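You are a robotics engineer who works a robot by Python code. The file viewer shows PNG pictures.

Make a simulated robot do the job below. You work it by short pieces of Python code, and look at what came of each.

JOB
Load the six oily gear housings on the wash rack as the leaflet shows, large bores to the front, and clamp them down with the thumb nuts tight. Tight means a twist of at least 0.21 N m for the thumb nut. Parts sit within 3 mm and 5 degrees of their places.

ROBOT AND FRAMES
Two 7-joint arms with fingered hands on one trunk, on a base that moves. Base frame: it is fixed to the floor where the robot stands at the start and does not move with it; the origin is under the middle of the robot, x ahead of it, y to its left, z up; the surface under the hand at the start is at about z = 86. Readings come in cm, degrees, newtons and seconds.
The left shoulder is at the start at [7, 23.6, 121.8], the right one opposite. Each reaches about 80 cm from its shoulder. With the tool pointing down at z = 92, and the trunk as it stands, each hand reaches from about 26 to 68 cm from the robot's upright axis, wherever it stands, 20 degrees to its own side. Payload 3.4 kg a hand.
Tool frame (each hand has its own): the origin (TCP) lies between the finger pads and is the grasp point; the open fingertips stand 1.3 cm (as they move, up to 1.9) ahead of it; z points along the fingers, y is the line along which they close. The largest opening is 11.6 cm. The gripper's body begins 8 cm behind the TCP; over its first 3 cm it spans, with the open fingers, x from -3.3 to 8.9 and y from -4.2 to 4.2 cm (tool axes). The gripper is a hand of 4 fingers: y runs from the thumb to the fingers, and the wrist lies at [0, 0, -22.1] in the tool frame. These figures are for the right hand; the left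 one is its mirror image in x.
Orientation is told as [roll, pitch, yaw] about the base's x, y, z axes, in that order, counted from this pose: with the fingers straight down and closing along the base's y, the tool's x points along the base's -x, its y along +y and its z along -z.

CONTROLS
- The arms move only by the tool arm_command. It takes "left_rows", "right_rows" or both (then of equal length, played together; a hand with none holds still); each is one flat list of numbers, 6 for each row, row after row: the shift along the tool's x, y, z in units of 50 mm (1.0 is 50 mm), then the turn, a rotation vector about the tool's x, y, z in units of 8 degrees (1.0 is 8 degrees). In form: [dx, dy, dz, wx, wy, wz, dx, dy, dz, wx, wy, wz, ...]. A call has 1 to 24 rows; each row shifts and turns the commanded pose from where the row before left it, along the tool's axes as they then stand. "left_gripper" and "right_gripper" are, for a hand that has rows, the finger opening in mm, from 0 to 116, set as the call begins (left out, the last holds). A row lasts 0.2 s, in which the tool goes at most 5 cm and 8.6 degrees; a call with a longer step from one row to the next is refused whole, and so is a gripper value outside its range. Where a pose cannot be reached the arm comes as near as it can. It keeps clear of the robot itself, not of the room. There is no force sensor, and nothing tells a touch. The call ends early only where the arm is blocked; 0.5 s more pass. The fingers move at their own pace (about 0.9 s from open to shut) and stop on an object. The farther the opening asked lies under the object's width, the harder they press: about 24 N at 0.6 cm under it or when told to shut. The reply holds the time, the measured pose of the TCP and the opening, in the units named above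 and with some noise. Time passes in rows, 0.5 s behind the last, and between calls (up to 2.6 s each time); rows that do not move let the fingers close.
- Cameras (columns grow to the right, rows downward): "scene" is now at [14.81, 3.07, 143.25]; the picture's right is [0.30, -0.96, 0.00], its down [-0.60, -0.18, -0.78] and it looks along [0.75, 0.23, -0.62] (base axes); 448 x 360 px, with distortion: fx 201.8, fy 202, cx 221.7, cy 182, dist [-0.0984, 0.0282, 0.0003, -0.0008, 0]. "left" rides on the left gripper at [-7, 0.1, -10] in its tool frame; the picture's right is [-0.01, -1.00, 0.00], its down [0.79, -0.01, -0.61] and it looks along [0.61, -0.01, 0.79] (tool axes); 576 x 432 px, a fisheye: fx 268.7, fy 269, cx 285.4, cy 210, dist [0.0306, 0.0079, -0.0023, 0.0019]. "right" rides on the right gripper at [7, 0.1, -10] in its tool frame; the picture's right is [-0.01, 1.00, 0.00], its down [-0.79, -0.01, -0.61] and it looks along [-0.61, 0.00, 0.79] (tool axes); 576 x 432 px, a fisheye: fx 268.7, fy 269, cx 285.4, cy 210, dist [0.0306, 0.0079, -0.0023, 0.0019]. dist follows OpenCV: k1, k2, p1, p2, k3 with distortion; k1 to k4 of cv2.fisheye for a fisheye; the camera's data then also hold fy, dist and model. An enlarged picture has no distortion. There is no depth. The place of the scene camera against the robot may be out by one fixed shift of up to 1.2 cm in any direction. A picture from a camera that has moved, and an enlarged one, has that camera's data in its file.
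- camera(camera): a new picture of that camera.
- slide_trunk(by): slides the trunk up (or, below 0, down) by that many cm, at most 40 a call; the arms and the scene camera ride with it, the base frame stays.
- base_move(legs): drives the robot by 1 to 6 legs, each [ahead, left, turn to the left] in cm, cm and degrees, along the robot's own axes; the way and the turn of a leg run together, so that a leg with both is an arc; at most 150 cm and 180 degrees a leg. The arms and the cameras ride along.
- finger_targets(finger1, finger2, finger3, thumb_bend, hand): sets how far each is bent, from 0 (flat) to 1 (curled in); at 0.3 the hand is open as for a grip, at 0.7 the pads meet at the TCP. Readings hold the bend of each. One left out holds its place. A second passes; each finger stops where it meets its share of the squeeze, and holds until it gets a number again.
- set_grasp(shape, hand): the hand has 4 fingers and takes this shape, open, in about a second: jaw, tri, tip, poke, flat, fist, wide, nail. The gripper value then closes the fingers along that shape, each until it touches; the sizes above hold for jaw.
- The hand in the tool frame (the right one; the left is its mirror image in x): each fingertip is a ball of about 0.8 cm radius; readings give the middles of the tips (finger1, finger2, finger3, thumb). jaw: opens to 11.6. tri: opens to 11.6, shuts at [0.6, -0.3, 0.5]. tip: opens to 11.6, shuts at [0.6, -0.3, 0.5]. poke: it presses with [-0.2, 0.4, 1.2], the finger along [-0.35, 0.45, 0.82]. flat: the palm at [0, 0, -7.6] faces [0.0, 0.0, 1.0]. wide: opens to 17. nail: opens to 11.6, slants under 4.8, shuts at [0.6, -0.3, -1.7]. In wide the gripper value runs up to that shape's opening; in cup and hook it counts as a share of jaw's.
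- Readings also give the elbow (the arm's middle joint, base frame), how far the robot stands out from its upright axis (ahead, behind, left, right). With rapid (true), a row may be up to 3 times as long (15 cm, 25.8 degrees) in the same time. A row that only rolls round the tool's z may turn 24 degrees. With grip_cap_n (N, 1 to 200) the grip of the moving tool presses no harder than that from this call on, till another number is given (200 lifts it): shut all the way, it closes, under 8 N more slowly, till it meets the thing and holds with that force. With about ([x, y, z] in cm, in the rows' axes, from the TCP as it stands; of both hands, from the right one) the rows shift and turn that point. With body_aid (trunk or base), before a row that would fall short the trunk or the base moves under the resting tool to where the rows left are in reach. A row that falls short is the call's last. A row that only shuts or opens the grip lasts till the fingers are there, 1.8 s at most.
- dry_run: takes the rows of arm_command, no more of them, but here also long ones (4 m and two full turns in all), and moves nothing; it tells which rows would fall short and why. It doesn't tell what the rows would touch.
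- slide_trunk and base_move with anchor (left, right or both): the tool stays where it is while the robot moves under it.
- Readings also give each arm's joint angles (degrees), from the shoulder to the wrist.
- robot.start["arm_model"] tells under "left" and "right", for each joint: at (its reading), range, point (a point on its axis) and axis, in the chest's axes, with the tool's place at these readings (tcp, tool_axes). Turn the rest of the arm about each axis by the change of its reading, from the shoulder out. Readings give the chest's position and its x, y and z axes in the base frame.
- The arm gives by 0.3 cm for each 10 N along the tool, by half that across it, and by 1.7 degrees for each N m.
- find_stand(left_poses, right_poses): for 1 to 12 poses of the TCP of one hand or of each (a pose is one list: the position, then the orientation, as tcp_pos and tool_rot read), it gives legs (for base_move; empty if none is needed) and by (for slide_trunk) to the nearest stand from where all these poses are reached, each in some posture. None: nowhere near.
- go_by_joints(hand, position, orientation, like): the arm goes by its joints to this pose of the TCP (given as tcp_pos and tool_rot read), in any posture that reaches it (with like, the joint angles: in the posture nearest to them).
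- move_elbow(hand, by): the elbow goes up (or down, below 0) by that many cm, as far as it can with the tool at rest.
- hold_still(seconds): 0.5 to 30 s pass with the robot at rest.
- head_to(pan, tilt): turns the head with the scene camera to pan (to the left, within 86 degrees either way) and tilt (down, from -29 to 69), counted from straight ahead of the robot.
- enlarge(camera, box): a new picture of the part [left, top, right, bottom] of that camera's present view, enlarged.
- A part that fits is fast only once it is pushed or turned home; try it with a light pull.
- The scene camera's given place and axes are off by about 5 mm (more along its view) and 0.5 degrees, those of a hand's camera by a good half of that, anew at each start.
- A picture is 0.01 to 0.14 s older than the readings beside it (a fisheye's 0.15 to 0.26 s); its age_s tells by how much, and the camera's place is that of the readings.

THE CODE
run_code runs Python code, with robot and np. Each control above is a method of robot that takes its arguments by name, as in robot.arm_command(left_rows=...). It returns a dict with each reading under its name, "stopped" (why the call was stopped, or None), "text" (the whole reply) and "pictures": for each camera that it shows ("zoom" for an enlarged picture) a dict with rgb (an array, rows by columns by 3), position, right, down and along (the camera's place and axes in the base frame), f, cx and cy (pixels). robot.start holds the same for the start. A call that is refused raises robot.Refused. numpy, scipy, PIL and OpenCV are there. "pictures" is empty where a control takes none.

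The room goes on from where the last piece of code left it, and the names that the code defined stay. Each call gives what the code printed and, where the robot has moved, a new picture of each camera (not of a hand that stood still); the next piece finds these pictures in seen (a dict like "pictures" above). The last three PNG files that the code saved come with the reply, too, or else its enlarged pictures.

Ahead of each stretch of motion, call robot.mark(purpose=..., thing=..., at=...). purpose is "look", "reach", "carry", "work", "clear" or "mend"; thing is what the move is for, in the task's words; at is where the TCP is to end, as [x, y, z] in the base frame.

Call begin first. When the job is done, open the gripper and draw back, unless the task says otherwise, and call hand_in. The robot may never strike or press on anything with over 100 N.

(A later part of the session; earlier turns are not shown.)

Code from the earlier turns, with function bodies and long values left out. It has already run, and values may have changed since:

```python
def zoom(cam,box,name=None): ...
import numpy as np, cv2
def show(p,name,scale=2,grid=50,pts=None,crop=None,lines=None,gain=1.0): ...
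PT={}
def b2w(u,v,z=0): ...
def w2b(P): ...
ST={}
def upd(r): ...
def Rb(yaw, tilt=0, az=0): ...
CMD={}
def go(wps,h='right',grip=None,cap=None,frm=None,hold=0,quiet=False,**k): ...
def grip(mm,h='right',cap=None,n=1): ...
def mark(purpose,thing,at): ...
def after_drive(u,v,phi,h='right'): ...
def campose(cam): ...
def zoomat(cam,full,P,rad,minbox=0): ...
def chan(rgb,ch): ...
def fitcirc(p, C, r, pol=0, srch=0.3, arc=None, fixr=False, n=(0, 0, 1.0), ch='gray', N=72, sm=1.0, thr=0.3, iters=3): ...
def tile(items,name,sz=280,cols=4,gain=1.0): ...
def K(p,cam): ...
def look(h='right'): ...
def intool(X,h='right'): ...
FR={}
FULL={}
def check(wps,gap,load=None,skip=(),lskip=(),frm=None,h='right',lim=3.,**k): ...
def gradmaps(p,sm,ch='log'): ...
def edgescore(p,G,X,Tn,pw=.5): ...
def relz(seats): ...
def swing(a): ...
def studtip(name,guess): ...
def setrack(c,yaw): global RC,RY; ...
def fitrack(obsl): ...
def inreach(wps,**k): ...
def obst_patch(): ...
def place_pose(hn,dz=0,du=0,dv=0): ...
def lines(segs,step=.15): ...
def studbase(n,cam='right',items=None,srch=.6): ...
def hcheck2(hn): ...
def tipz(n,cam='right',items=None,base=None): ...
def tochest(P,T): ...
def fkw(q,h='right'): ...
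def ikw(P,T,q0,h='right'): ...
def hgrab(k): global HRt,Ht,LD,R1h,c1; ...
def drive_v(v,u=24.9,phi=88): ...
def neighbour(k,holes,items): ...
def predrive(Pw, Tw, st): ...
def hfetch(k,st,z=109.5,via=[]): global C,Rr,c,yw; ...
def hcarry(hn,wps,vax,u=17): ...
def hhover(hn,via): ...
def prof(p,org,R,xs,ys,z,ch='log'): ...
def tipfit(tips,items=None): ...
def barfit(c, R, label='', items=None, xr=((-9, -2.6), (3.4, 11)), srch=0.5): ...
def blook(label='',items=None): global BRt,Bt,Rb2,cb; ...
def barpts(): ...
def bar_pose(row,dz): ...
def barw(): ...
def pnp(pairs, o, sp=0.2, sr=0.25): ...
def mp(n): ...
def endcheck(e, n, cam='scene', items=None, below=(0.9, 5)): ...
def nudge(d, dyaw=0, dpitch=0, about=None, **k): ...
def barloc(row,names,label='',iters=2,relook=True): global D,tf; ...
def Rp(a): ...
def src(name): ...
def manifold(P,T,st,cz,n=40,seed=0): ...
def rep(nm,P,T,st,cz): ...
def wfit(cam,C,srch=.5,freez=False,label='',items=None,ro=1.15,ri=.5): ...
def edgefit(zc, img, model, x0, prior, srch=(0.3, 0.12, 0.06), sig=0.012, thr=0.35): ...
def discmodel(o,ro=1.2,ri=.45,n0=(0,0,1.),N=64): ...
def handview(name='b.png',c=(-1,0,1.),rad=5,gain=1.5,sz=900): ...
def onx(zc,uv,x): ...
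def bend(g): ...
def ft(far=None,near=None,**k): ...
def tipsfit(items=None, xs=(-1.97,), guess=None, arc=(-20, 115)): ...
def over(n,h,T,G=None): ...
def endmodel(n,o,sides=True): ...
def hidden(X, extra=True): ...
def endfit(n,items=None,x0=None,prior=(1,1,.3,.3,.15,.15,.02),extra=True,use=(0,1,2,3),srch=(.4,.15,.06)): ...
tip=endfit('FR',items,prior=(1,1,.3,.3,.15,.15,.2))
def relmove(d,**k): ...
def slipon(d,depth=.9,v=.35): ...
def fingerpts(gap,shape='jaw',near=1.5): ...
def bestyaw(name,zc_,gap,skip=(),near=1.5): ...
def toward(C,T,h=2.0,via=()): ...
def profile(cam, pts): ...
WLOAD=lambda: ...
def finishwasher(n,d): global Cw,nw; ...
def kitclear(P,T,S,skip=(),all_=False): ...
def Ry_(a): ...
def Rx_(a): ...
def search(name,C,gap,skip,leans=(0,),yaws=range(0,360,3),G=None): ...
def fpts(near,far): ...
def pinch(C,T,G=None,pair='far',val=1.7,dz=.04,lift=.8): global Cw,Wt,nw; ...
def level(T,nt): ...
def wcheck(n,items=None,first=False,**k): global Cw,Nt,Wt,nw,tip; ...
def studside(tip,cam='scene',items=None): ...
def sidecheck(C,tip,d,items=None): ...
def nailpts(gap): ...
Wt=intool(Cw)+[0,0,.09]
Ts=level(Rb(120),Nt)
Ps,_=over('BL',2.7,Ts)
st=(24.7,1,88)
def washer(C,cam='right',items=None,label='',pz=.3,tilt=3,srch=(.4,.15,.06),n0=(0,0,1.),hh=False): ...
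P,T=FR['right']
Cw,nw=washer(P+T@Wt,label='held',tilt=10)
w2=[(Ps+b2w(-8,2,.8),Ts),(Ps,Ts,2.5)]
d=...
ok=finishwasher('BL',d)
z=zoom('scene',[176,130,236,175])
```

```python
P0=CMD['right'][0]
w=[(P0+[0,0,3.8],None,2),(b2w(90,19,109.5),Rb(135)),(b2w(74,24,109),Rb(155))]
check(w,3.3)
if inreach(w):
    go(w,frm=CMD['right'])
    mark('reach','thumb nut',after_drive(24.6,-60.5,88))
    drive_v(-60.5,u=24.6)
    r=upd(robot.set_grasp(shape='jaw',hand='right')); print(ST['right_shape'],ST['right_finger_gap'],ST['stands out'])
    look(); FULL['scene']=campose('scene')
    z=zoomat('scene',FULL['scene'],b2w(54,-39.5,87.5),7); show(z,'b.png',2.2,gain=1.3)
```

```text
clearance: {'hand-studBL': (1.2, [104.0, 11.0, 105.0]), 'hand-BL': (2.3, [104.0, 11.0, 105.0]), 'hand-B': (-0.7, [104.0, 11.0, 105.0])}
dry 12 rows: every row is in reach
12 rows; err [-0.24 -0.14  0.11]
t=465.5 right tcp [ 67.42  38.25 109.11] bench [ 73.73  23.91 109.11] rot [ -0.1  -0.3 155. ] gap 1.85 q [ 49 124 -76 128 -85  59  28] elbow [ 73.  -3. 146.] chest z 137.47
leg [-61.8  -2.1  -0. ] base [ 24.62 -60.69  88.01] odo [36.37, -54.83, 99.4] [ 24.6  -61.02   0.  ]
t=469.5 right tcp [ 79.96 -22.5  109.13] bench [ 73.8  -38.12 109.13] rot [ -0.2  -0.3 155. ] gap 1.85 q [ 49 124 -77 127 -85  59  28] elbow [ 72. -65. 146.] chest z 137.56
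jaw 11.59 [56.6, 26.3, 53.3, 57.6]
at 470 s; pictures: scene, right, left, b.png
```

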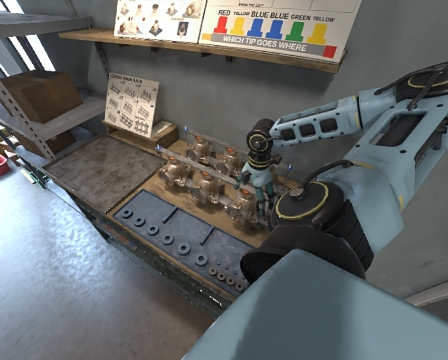

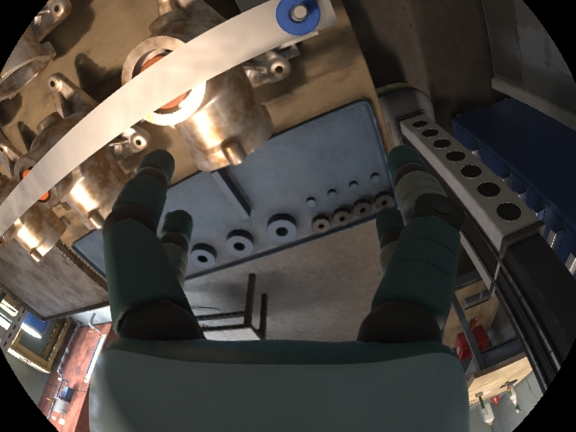

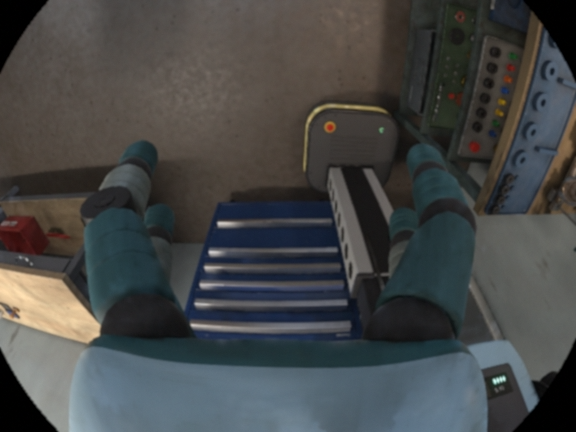

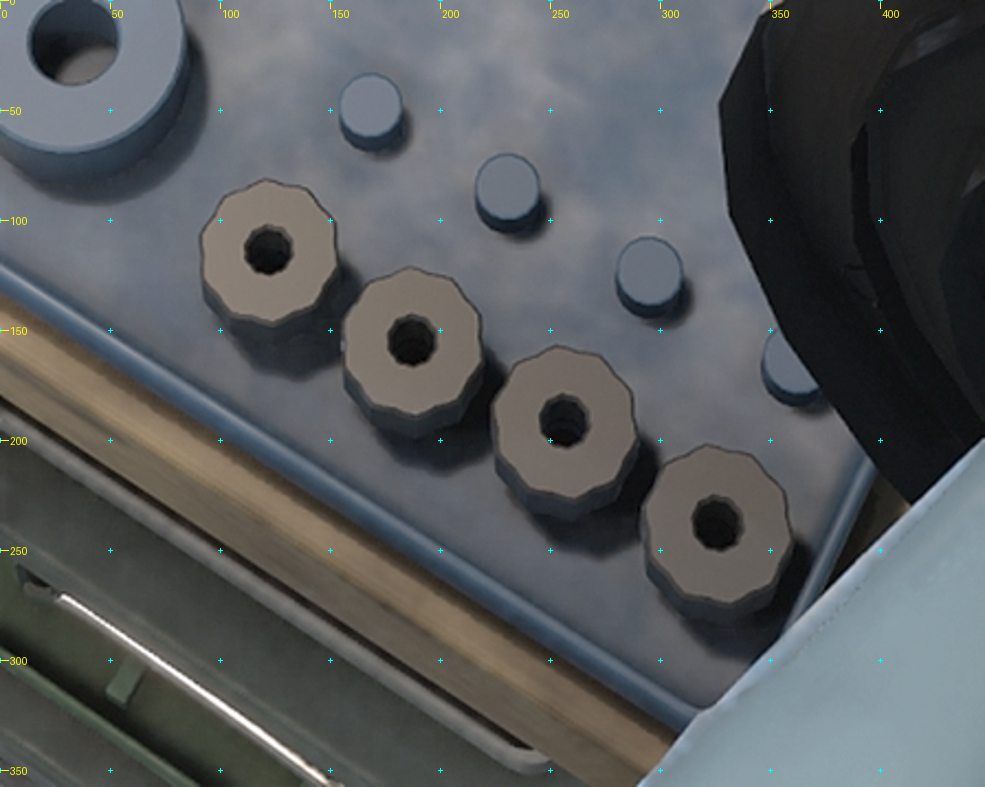

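```python
GC=np.array([-.07,.02,.58])   # middle of the four tips in the tool
Tn_=Rb(180); N1=b2w(53.55,-34.42,88.1); Ph=N1-Tn_@GC+[0,0,2.3]
w=[(b2w(64,-36,102),Rb(168)),(Ph+b2w(1.2,0,4),Tn_,3),(Ph,Tn_,2)]
check(w,5,skip=('kit',))
if inreach(w+[(Ph-[0,0,2.8],Tn_)]):
    mark('reach','thumb nut',Ph-[0,0,2.8])
    go(w,frm=CMD['right'],grip=17,cap=200); look(); tp=tipsfit(xs=(-1.97,1.8)); handview(c=(0,0,2.3),rad=4.5); print(ST['right_fingertips'])
```

```text
clearance: {}
dry 12 rows: every row is in reach
11 rows; err [ 0.03  0.27 -0.14]
t=473.1 right tcp [ 59.47 -22.65  90.84] bench [ 53.7  -34.15  90.84] rot [   0.1    0.  -179.9] gap 1.64 q [  32   75  -82  124 -133   61   58] elbow [ 74. -50. 129.] chest z 137.55
tips [[-1.97, 1.67, 0.63], [-1.97, -1.58, 0.61], [1.8, 1.63, 0.54], [1.8, -1.6, 0.55]] gap 1.66 middle 0.05
[[1.89, 1.58, 0.48], [-1.9, 1.63, 0.48], [-1.9, -1.58, 0.42], [1.9, -1.55, 0.43]]
at 473 s; pictures: scene, right, b.png
```

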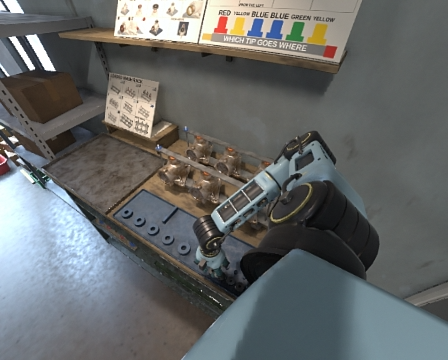

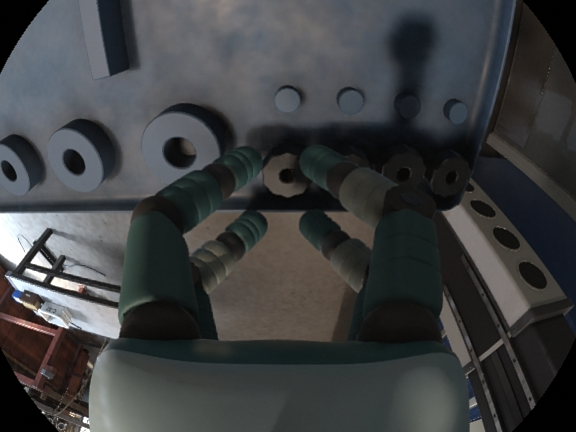

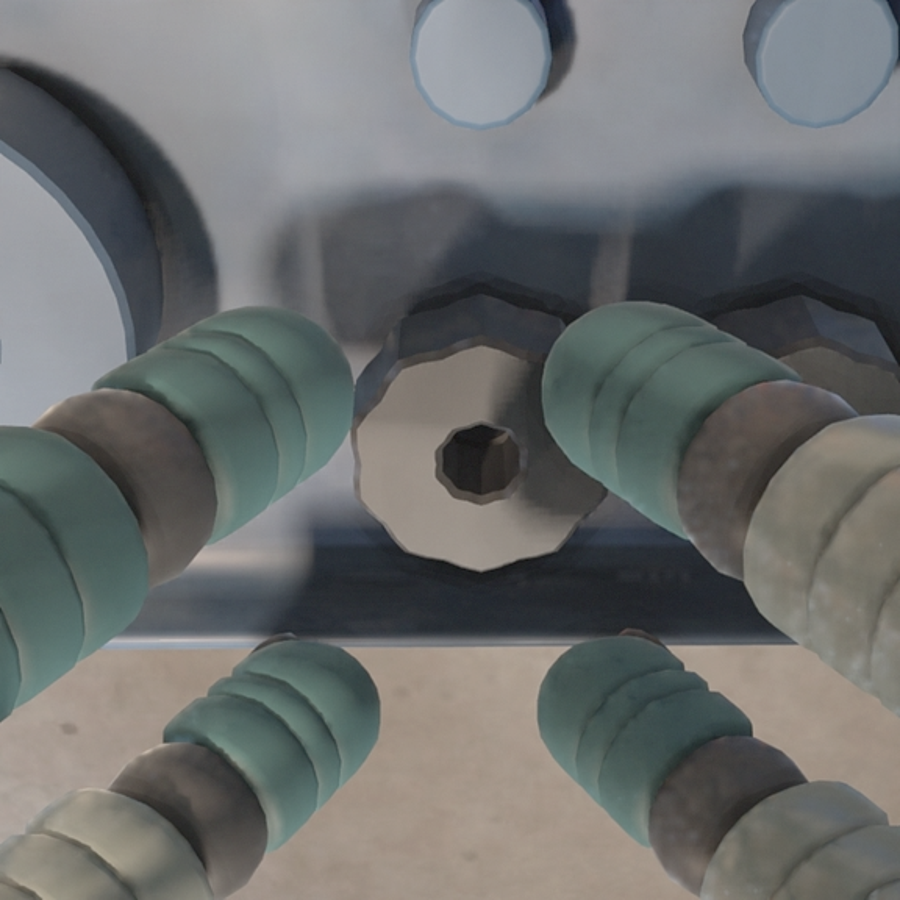

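```python
NUT=dict(Rc=1.45,Rm=1.33,hc=.51,hm=.47)
def nutmodel(free=False):
    def m(x):
        C=x[:3]; n=np.r_[np.radians(x[4:6]),1.]; n/=np.linalg.norm(n); e1=np.array([1.,0,0])-n*n[0]; e1/=np.linalg.norm(e1); e2=np.cross(n,e1)
        Rc,Rm,hc,hm=x[6:10] if free else [NUT[k] for k in ('Rc','Rm','hc','hm')]; X=[];A=[];B=[]
        a=np.radians(x[3]+18*np.arange(21)); D_=np.cos(a)[:,None]*e1+np.sin(a)[:,None]*e2
        for (r0,r1,ts,sg) in ((Rc,Rm,(.15,.38,.62,.85),1),(hc,hm,(.5,),-1)):
            V=D_*np.where(np.arange(21)%2==0,r0,r1)[:,None]; tg=V[1:]-V[:-1]; tg/=np.linalg.norm(tg,axis=1)[:,None]
            for t in ts: X.append(C+V[:-1]*(1-t)+V[1:]*t); B.append(tg); A.append(np.cross(tg,n)*sg)
        X=np.vstack(X); return X,(np.vstack(A),np.vstack(B)),np.zeros(len(X))
    return m
def nut(C,cam='right',items=None,label='',pz=.3,tilt=2,free=False,srch=.45,ang=None):
    z=zoomat(cam,FULL[cam],C,2.3); zc=K(z,cam); m0=nutmodel(free); img=chan(z['rgb'],'log'); x0=np.r_[C,0,0,0]; pr=np.array([1,1,pz,30,tilt,tilt])
    if free: x0=np.r_[x0,[NUT[k] for k in ('Rc','Rm','hc','hm')]]; pr=np.r_[pr,.2,.2,.1,.1]
    Gm=gradmaps(zc,2.5); g=np.arange(-srch,srch+.01,.05); best=(-1,)
    keep=np.ones(100,bool) if cam!='right' else ~hidden(m0(x0)[0]+[0,0,.02],None)
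    for an in (np.arange(0,36,6) if ang is None else [ang]):
        x0[3]=an; X,Nn,_=m0(x0); wt=np.r_[np.ones(80),3*np.ones(20)][keep]
        for a in g:
            for b in g:
                s_=(edgescore(zc,Gm,X[keep]+[a,b,0],Nn[1][keep])*wt).mean()
                if s_>best[0]: best=(s_,a,b,an)
    x0[:2]+=best[1:3]; x0[3]=best[3]
    if cam=='right': keep=~hidden(m0(x0)[0]+[0,0,.02],None)
    def m(x): X,(A,B),p=m0(x); return X[keep],(A[keep],B[keep]),p[keep]
    x,gq=edgefit(zc,img,m,x0,pr,srch=(.1,.05,.035),thr=.12)
    if items is not None: items.append((z,gq,label))
    print('nut',label,w2b(x[:3]),'in tool',intool(x[:3]) if cam=='right' else '','turn %.1f'%(x[3]%36),'tilt',w2b([x[4],x[5],0])[:2].round(1),x[6:],'inl %.2f rms %.3f'%(gq['n'],gq['rms'])); return x
items=[]
for k,v in (('r1',-34.43),('r2',-37.84)):
    X=b2w(57.56,v,87.02); z=zoomat('right',FULL['right'],X,1.5); g=fitcirc(K(z,'right'),X,.69,srch=.3); print(k,w2b(g['C']),g['r'])
x=nut(N1,label='n1',items=items,pz=.01,tilt=.05,free=True)
x3=nut(PT['n3'],label='n3',items=items,pz=.01,tilt=.05,free=True)
x4=nut(b2w(53.4,-44.8,88.1),label='n4',items=items,pz=.01,tilt=.05,free=True)
tile(items,'a.png',sz=450,gain=1.8)
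```

```text
r1 [ 57.57 -34.45  87.02] 0.7438216172337863
r2 [ 57.44 -37.81  87.02] 0.6954736892776653
nut n1 [ 53.47 -34.38  88.1 ] in tool [-0.18  0.31  2.73] turn 11.3 tilt [-0. -0.] [1.44 1.34 0.53 0.49] inl 0.90 rms 0.010
nut n3 [ 53.63 -41.23  88.08] in tool [-0.04  7.16  2.75] turn 11.3 tilt [-0.  0.] [1.44 1.33 0.54 0.5 ] inl 0.75 rms 0.009
nut n4 [ 53.52 -44.66  88.1 ] in tool [-0.16 10.59  2.73] turn 11.4 tilt [ 0. -0.] [1.42 1.32 0.54 0.5 ] inl 0.77 rms 0.009
at 473 s; pictures: a.png
```

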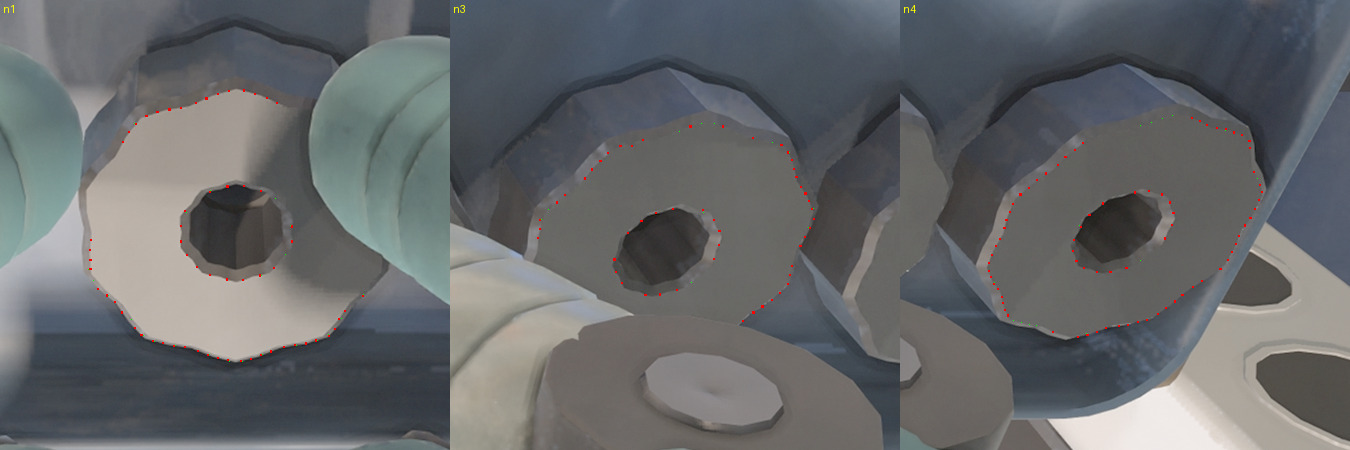

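```python
NUT.update(Rc=1.44,Rm=1.335,hc=.535,hm=.495)
GT=np.array([-.07,.03,.08])   # where the middle of the nut's top is to be in the tool
Cn=x[:3]; Pw=Cn-Tn_@(GT+[0,.06,0])
go([(Pw+[0,0,1.5],Tn_,1.),(Pw,Tn_,.8)],frm=FR['right'],rad=0); look(); items=[]; x=nut(Cn,label='n1',items=items,tilt=.3,srch=.3); handview(c=(0,0,.5),rad=4)
```

```text
6 rows; err [-0.06 -0.27  0.1 ]
t=474.7 right tcp [ 59.28 -23.1   88.28] bench [ 53.42 -34.55  88.28] rot [   0.1    0.3 -180.2] gap 1.65 q [  34   72  -87  120 -136   58   60] elbow [ 73. -49. 128.] chest z 137.43
nut n1 [ 53.44 -34.59  87.92] in tool [-0.06  0.01  0.28] turn 11.3 tilt [ 0.3 -0.1] [] inl 0.97 rms 0.008
at 475 s; pictures: scene, right, b.png
```

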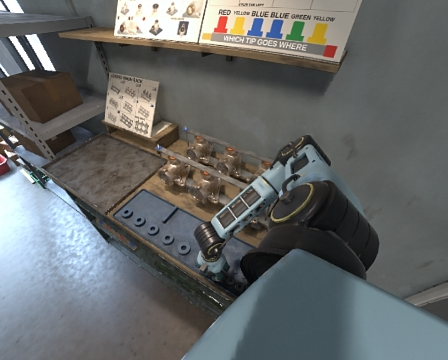

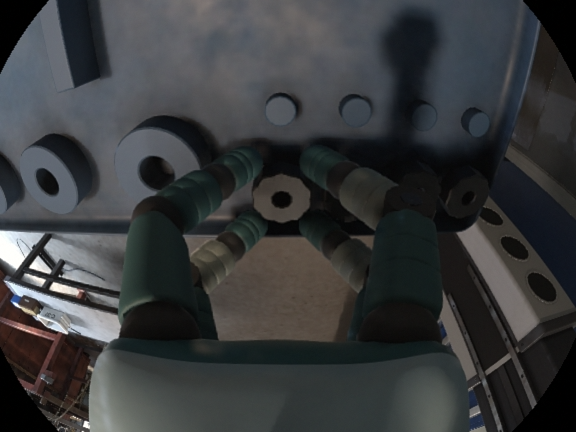

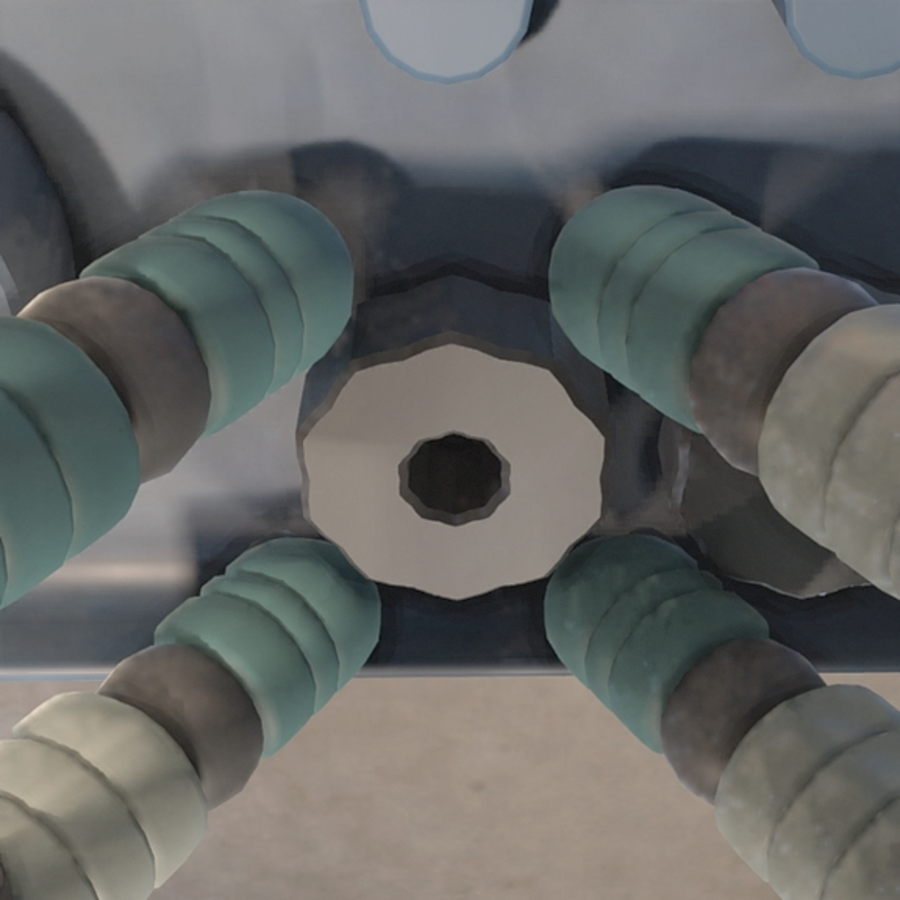

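```python
relmove([0,0,-.4],v=.3)
grip(0,cap=200,n=2)
look(); items=[]; x=nut(x[:3],label='n1',items=items,tilt=4,srch=.3); handview(c=(0,0,.5),rad=4)
```

```text
3 rows; err [ 0.02 -0.23  0.08]
t=475.6 right tcp [ 59.36 -23.06  87.86] bench [ 53.51 -34.52  87.86] rot [   0.1    0.3 -180.2] gap 1.65 q [  33   71  -87  120 -136   58   60] elbow [ 74. -49. 128.] chest z 137.43
gap 0.23 bend [0.72, 0.75, 0.71, 0.77] tips [[1.92, 0.45, 0.31], [-1.85, 0.02, -0.02], [-1.95, -0.55, 0.3], [1.95, -0.21, 0.1]]
nut n1 [ 53.24 -34.24  88.04] in tool [-0.23 -0.17 -0.26] turn 7.3 tilt [-4.4 12.9] [] inl 0.78 rms 0.009
at 477 s; pictures: scene, right, b.png
```

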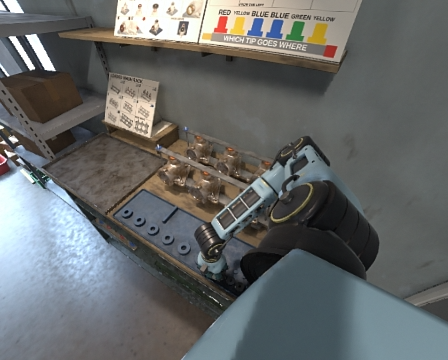

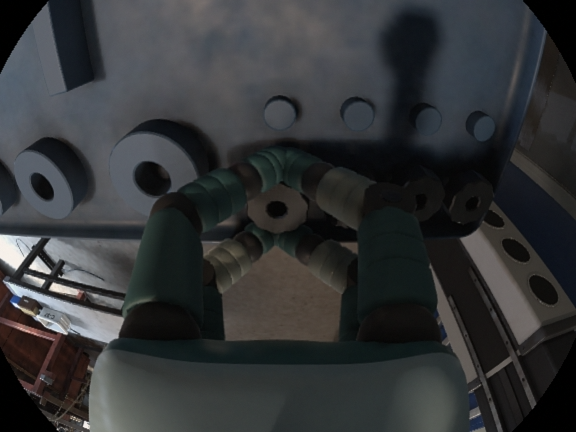

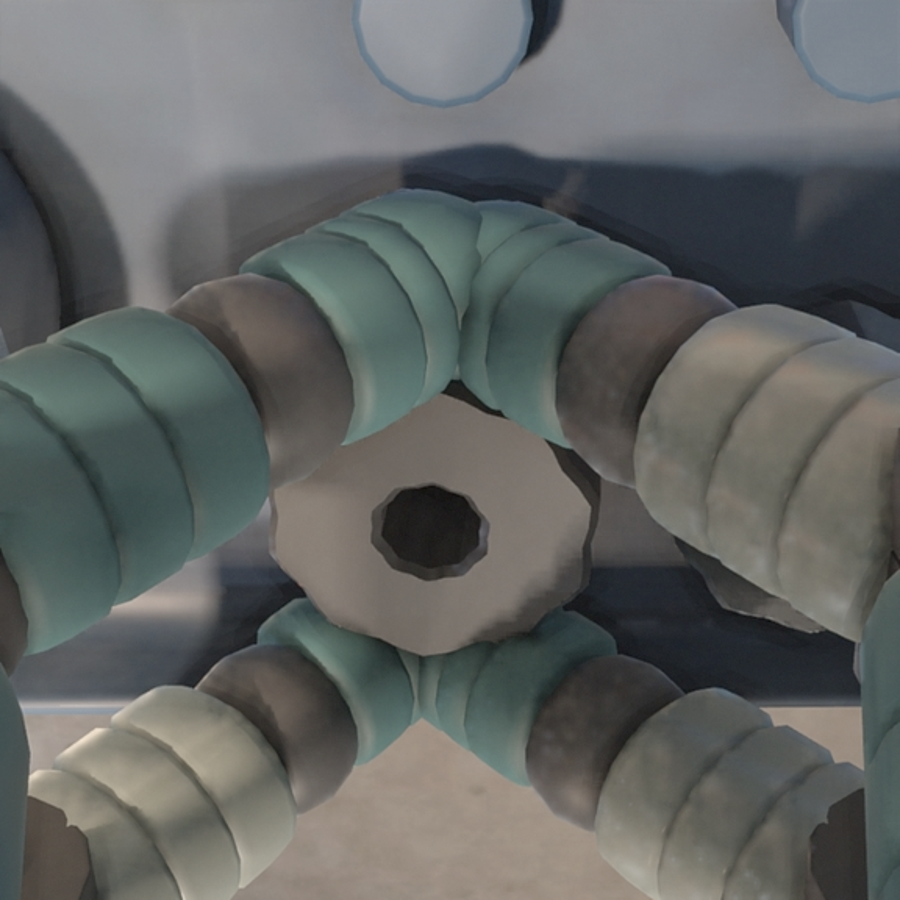

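```python
mark('mend','thumb nut',CMD['right'][0])
grip(17,n=2)
look(); items=[]; x=nut(x[:3],label='n1',items=items,tilt=4,srch=.5); handview(c=(0,0,.5),rad=4)
```

```text
gap 1.84 bend [0.63, 0.62, 0.64, 0.64] tips [[1.88, 1.78, 0.44], [-1.94, 2.04, 0.42], [-1.91, -1.71, 0.5], [1.84, -1.74, 0.53]]
nut n1 [ 53.47 -34.12  88.22] in tool [-0.12 -0.43 -0.28] turn 13.8 tilt [3.9 2.5] [] inl 0.38 rms 0.010
at 479 s; pictures: scene, right, b.png
```

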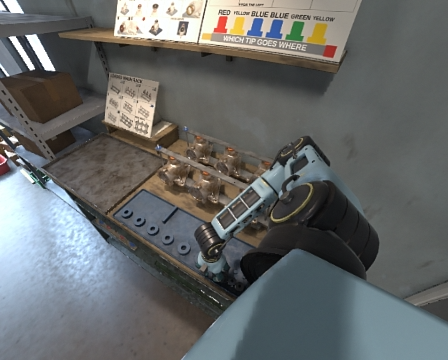

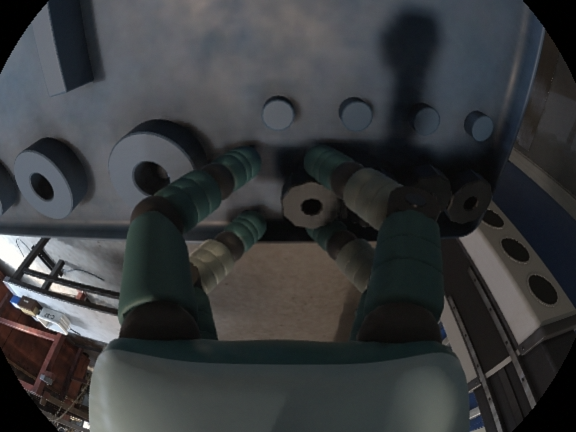

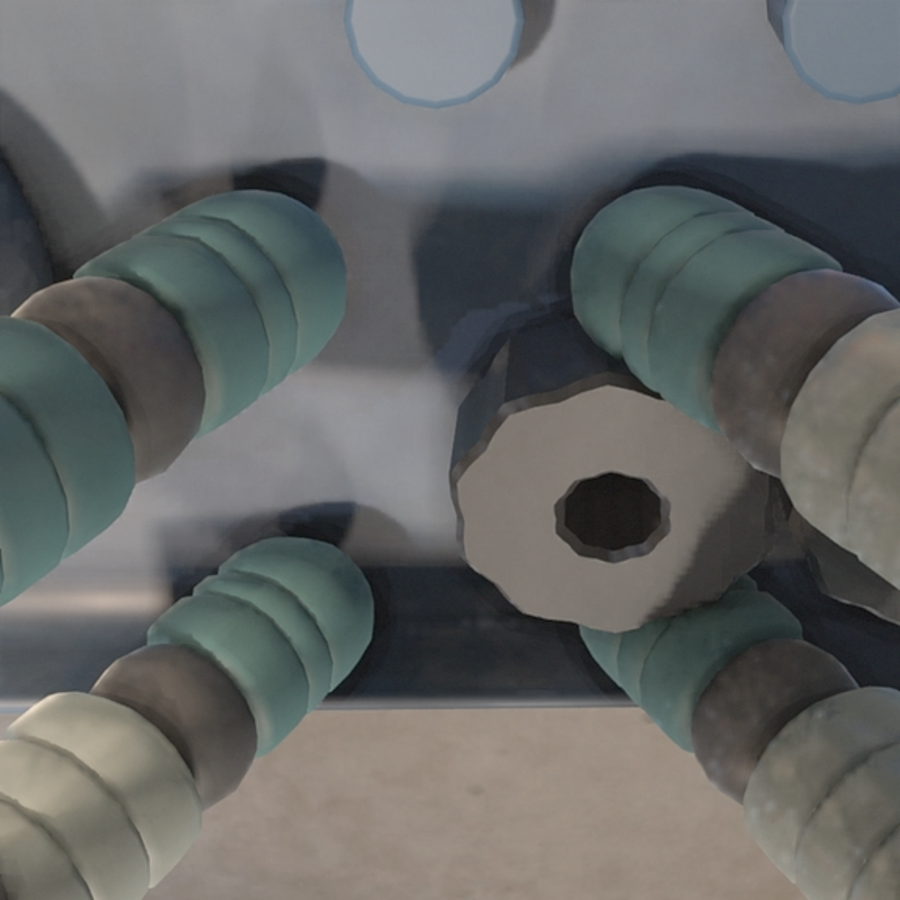

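```python
look(); P,T=FR['right']; items=[]
x=nut(P+T@[-.07,1.5,-.15],label='n1',items=items,tilt=6,srch=.4); tp=tipsfit(xs=(1.8,)); print(ST['right_fingertips'])
tile(items,'a.png',sz=500,gain=1.8)
FULL['scene']=campose('scene'); z=zoomat('scene',FULL['scene'],b2w(54,-39.5,87.5),7); show(z,'b.png',2.2,gain=1.5)
z=zoom('right',[260,120,520,260]); show(z,'c.png',1.8,gain=2.2)
```

```text
nut n1 [ 53.55 -35.96  88.31] in tool [-0.03  1.41 -0.37] turn 15.2 tilt [-3.9  3.6] [] inl 0.84 rms 0.008
tips [[1.8, 1.75, 0.61], [1.8, -1.67, 0.6]] gap 1.82 middle 0.04
[[1.88, 1.78, 0.44], [-1.94, 2.04, 0.42], [-1.91, -1.71, 0.5], [1.84, -1.74, 0.53]]
at 479 s; pictures: a.png, b.png, c.png
```

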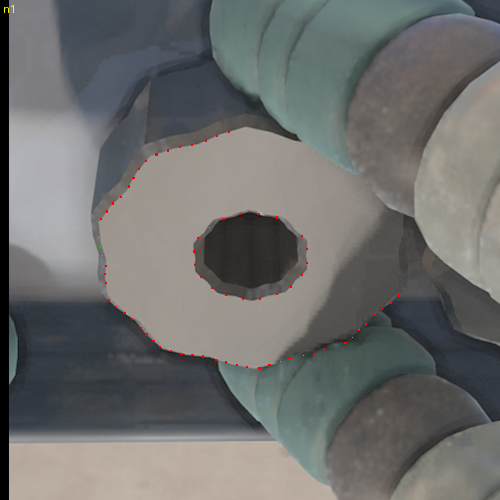

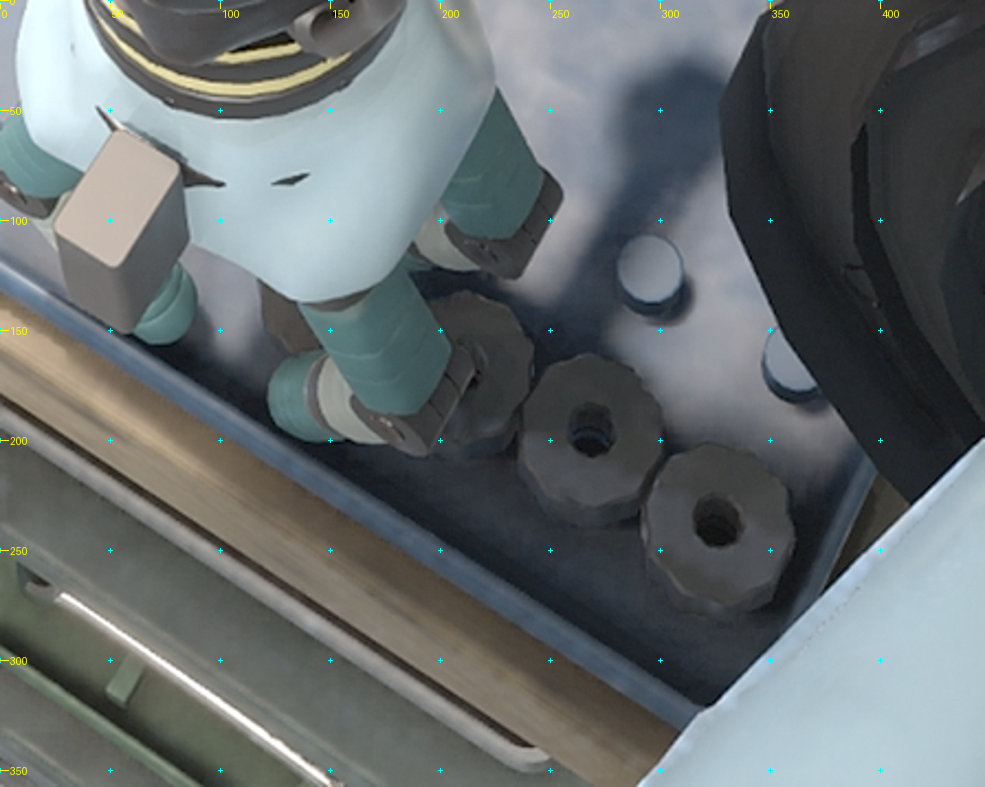

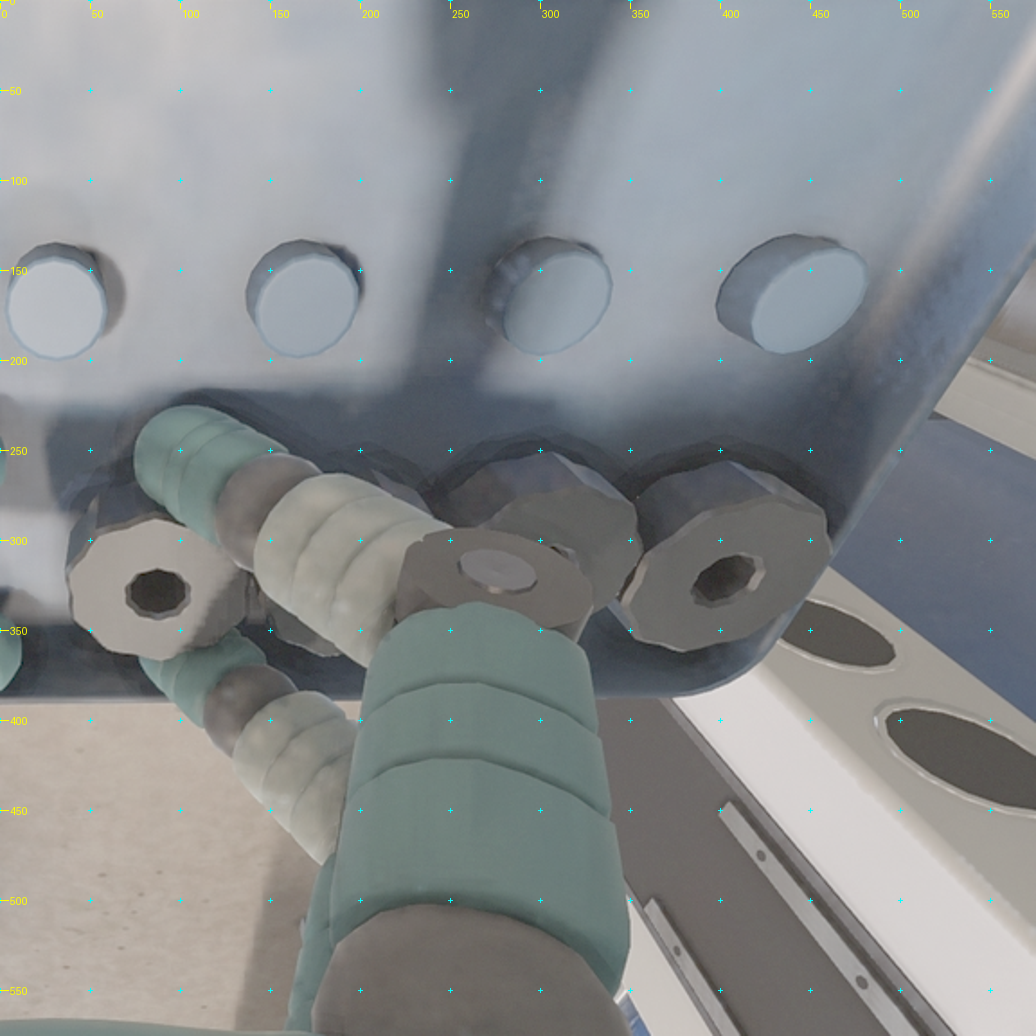

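```python
def by(y): return .7-(y-.8)/14.5
mark('mend','thumb nut',CMD['right'][0])
ft(finger1=by(2.55),finger2=by(-.05),finger3=by(1.75),thumb_bend=by(1.75))
look(); P,T=FR['right']; items=[]; x=nut(P+T@[.1,.8,-.2],label='n1',items=items,tilt=6,srch=.6); handview(c=(0,.5,.5),rad=4)
```

```text
t=479.8 gap 3.08 bend [0.56, 0.74, 0.63, 0.64] tips [[1.92, 2.82, 0.38], [-1.91, 0.13, 0.04], [-1.93, -1.79, 0.53], [1.85, -1.76, 0.52]] None
nut n1 [ 53.84 -35.43  88.1 ] in tool [ 0.27  1.04 -0.29] turn 3.5 tilt [ 6.2 -1.6] [] inl 0.83 rms 0.008
at 480 s; pictures: scene, right, b.png
```

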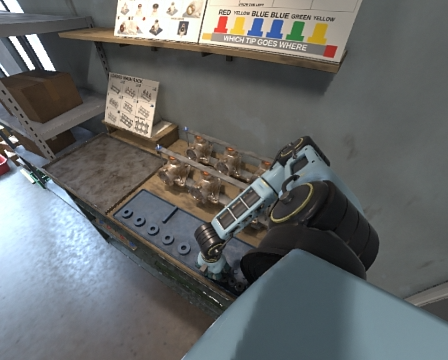

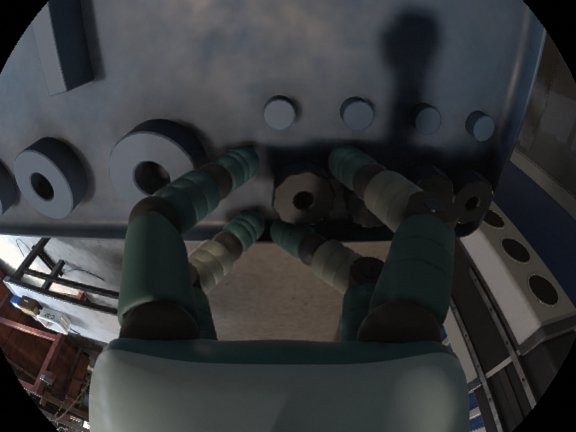

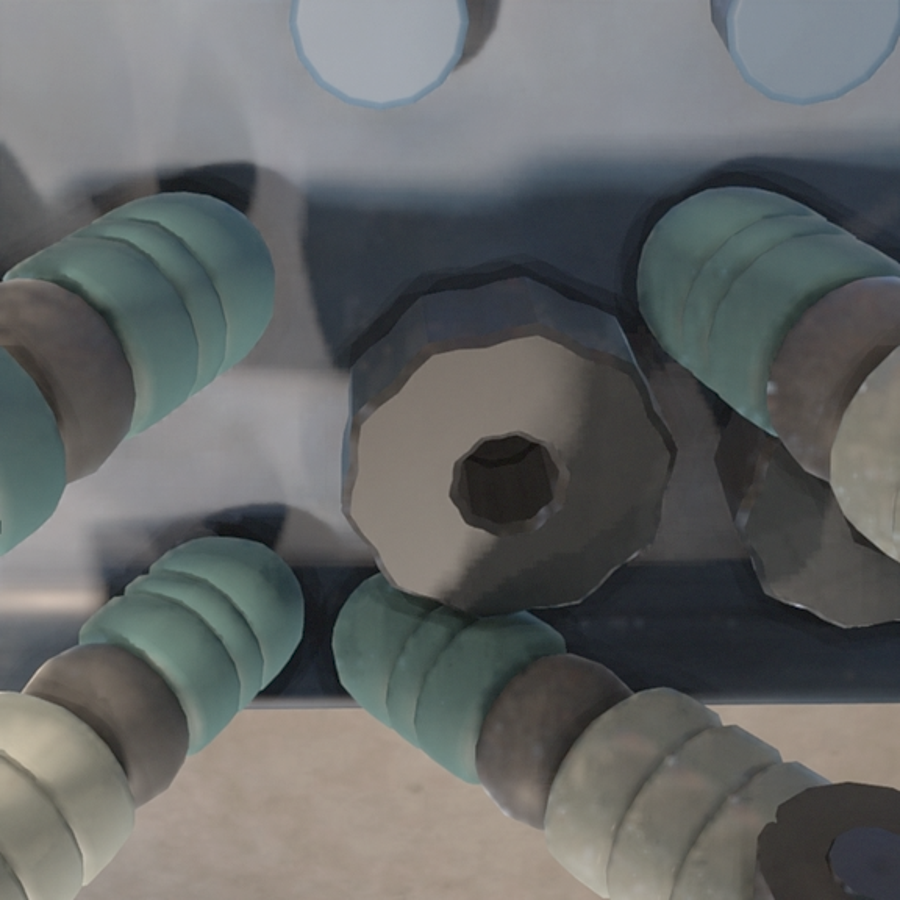

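```python
P0=CMD['right'][0]
go([(P0+Tn_@[-.15,.1,0]+[0,0,.5],Tn_,.4),(P0+Tn_@[.1,.8,0]+[0,0,2.5],Tn_,1.)],frm=CMD['right'],rad=.3)
ft(far=1.65,near=1.65); look(); items=[]; x=nut(b2w(53.7,-35.45,88.1),label='n1',items=items,tilt=3,srch=.6); handview(c=(0,0,2),rad=4.5); tp=tipsfit(xs=(-1.97,1.8))
FULL['scene']=campose('scene'); z=zoomat('scene',FULL['scene'],b2w(54,-39.5,87.5),7); show(z,'a.png',2,gain=1.5)
```

```text
6 rows; err [ 0.02 -0.34 -0.05]
t=481.5 right tcp [ 59.62 -23.93  90.23] bench [ 53.59 -35.43  90.23] rot [   0.     0.3 -180.2] gap 2.94 q [  34   75  -86  125 -135   60   60] elbow [ 74. -50. 130.] chest z 137.43
t=482.4 gap 1.9 bend [0.64, 0.64, 0.64, 0.64] tips [[1.91, 1.69, 0.46], [-1.85, 1.69, 0.43], [-1.92, -1.73, 0.5], [1.94, -1.76, 0.57]] None
nut n1 [ 53.64 -35.49  88.14] in tool [0.05 0.19 2.03] turn 1.2 tilt [-0.4 -0. ] [] inl 0.86 rms 0.009
tips [[-1.97, 1.63, 0.62], [-1.97, -1.67, 0.63], [1.8, 1.77, 0.58], [1.8, -1.66, 0.56]] gap 1.69 middle -0.02
at 482 s; pictures: scene, right, b.png, a.png
```

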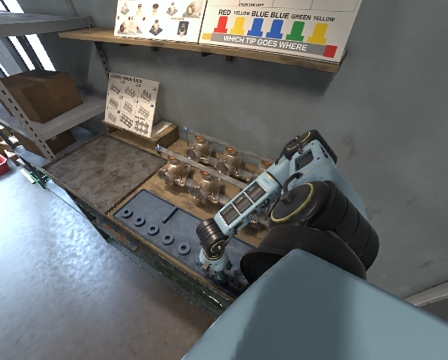

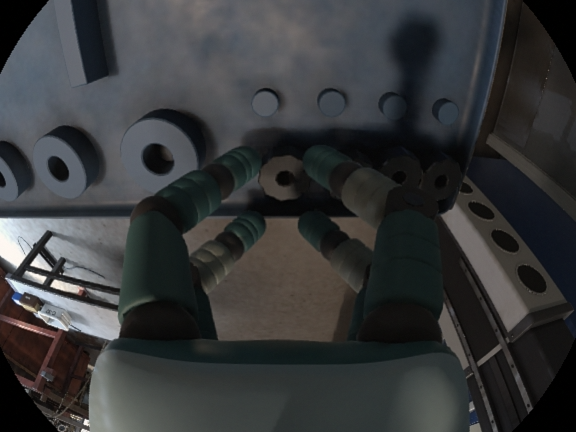

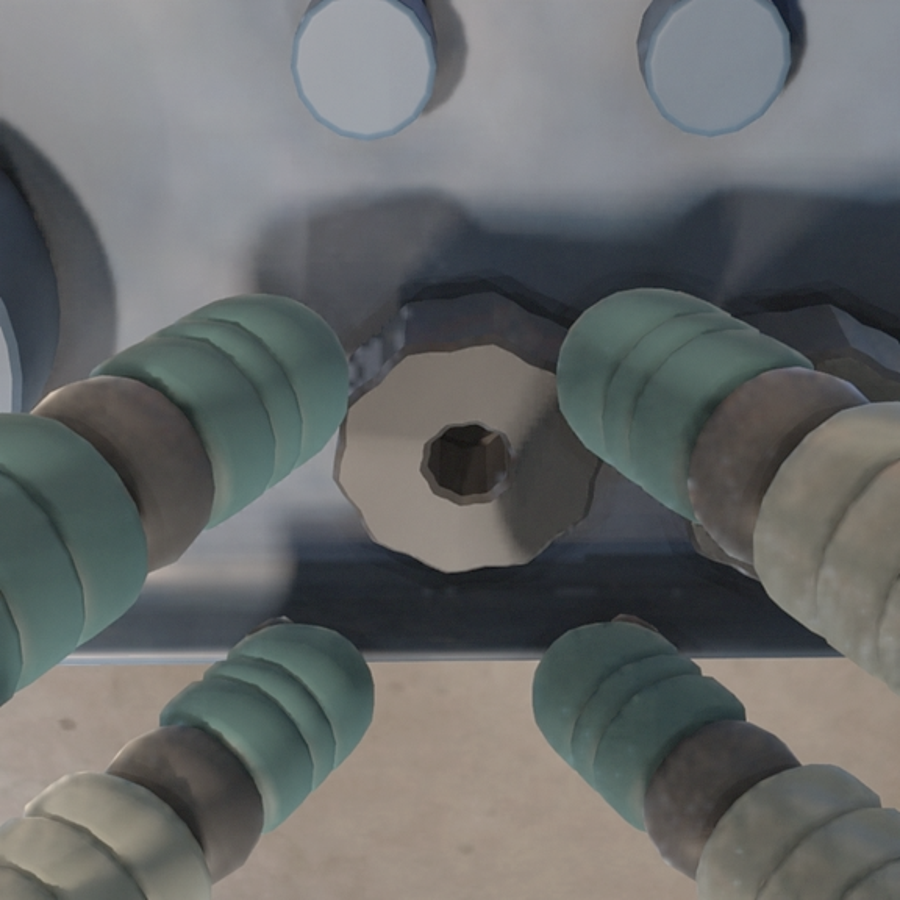

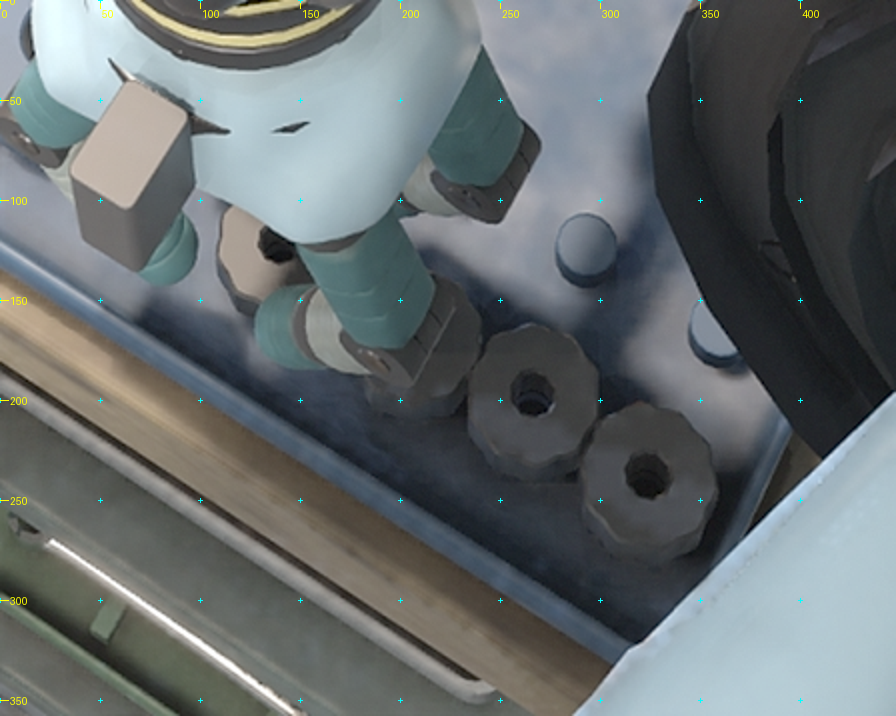

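```python
def nutheld(label='held',items=None,tilt=4,srch=.25):
    global xn,Ntop,Nn_
    look(); P,T=FR['right']; xn=nut(P+T@Ntop,label=label,items=items,tilt=tilt,srch=srch); Ntop=intool(xn[:3]); n=np.r_[np.radians(xn[4:6]),1]; Nn_=T.T@n/np.linalg.norm(n)
    print('   tilt in tool',np.degrees(Nn_[:2]).round(1)); return xn
GT=np.array([-.07,.03,-.1]); Tn_=Rb(175); Pw=x[:3]-Tn_@GT
mark('reach','thumb nut',Pw)
go([(Pw+[0,0,1.5],Tn_,1.),(Pw,Tn_,.8)],frm=FR['right'],rad=0); Ntop=GT.copy(); nutheld('before',tilt=2,srch=.3)
if np.abs(Ntop-GT)[:2].max()<.17 and abs(Ntop[2]-GT[2])<.25:
    ft(far=0,near=0); nutheld('caged'); tp=tipsfit(xs=(1.8,))
handview(c=(0,0,.5),rad=4)
```

```text
5 rows; err [ 0.14 -0.16  0.09]
t=483.8 right tcp [ 59.88 -24.1   88.13] bench [ 53.81 -35.65  88.13] rot [   0.2    0.1 -184.7] gap 1.89 q [  32   73  -86  121 -137   58   65] elbow [ 74. -49. 129.] chest z 137.43
nut before [ 53.48 -35.56  87.98] in tool [-0.12  0.05  0.26] turn 0.6 tilt [ 0.5 -0.4] [] inl 0.94 rms 0.007
   tilt in tool [0.6 0.5]
at 484 s; pictures: scene, right, b.png
```

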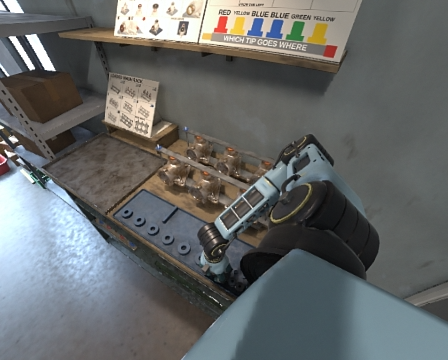

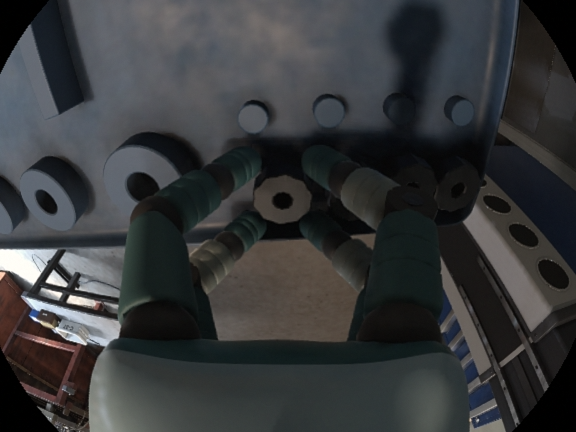

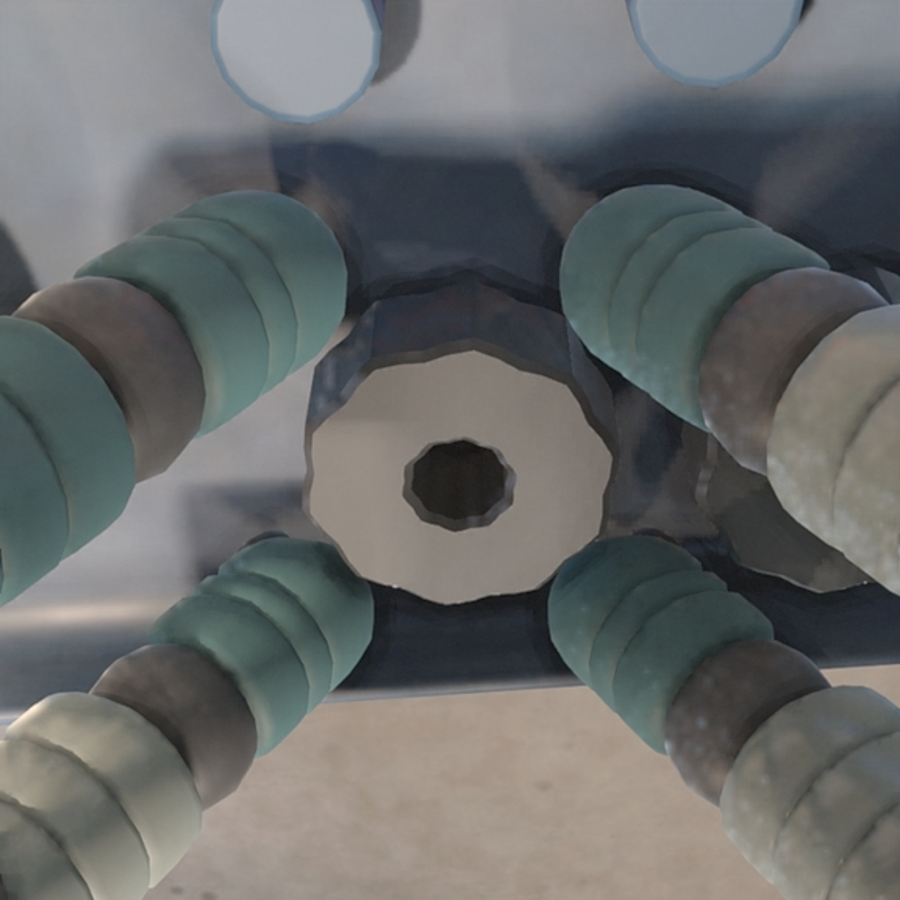

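```python
relmove([0,0,-.33],v=.3)
ft(far=0,near=0); Ntop=np.array([-.07,.03,-.05]); nutheld('caged'); tp=tipsfit(xs=(1.8,))
if np.abs(Nn_[:2]).max()<.06:
    mark('carry','thumb nut',CMD['right'][0]+[0,0,1.2]); relmove([0,0,1.2],v=.5); nutheld('lifted'); print(ST['right_fingertips'])
handview(c=(0,0,.5),rad=4)
```

```text
3 rows; err [0.02 0.02 0.24]
t=484.7 right tcp [ 59.76 -23.92  87.95] bench [ 53.73 -35.45  87.95] rot [   0.2    0.1 -184.7] gap 1.89 q [  32   72  -86  120 -137   58   65] elbow [ 74. -49. 128.] chest z 137.43
t=486.0 gap 0.0 bend [0.71, 0.71, 0.7, 0.71] tips [[1.93, 0.63, 0.42], [-1.95, 0.65, 0.38], [-1.9, -0.62, 0.46], [1.82, -0.75, 0.35]] None
nut caged [ 53.71 -35.48  88.16] in tool [-0.05 -0.04 -0.31] turn 34.0 tilt [-1.3  2.8] [] inl 0.92 rms 0.008
   tilt in tool [-1.3 -2.5]
tips [[1.8, 0.64, 0.15], [1.8, -0.65, 0.26]] gap -0.30 middle -0.01
5 rows; err [-0.01 -0.01  0.03]
t=487.7 right tcp [ 59.73 -23.95  88.94] bench [ 53.69 -35.47  88.94] rot [   0.2    0.1 -184.7] gap 0.1 q [  32   74  -86  123 -136   59   65] elbow [ 74. -50. 129.] chest z 137.43
nut lifted [ 53.71 -35.49  89.35] in tool [-0.06  0.09 -0.32] turn 33.8 tilt [-2.3 -3.8] [] inl 0.94 rms 0.008
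   tilt in tool [-1.9  4.1]
[[1.92, 0.72, 0.31], [-1.85, 0.91, 0.49], [-1.9, -0.75, 0.42], [1.87, -0.87, 0.37]]
at 488 s; pictures: scene, right, b.png
```

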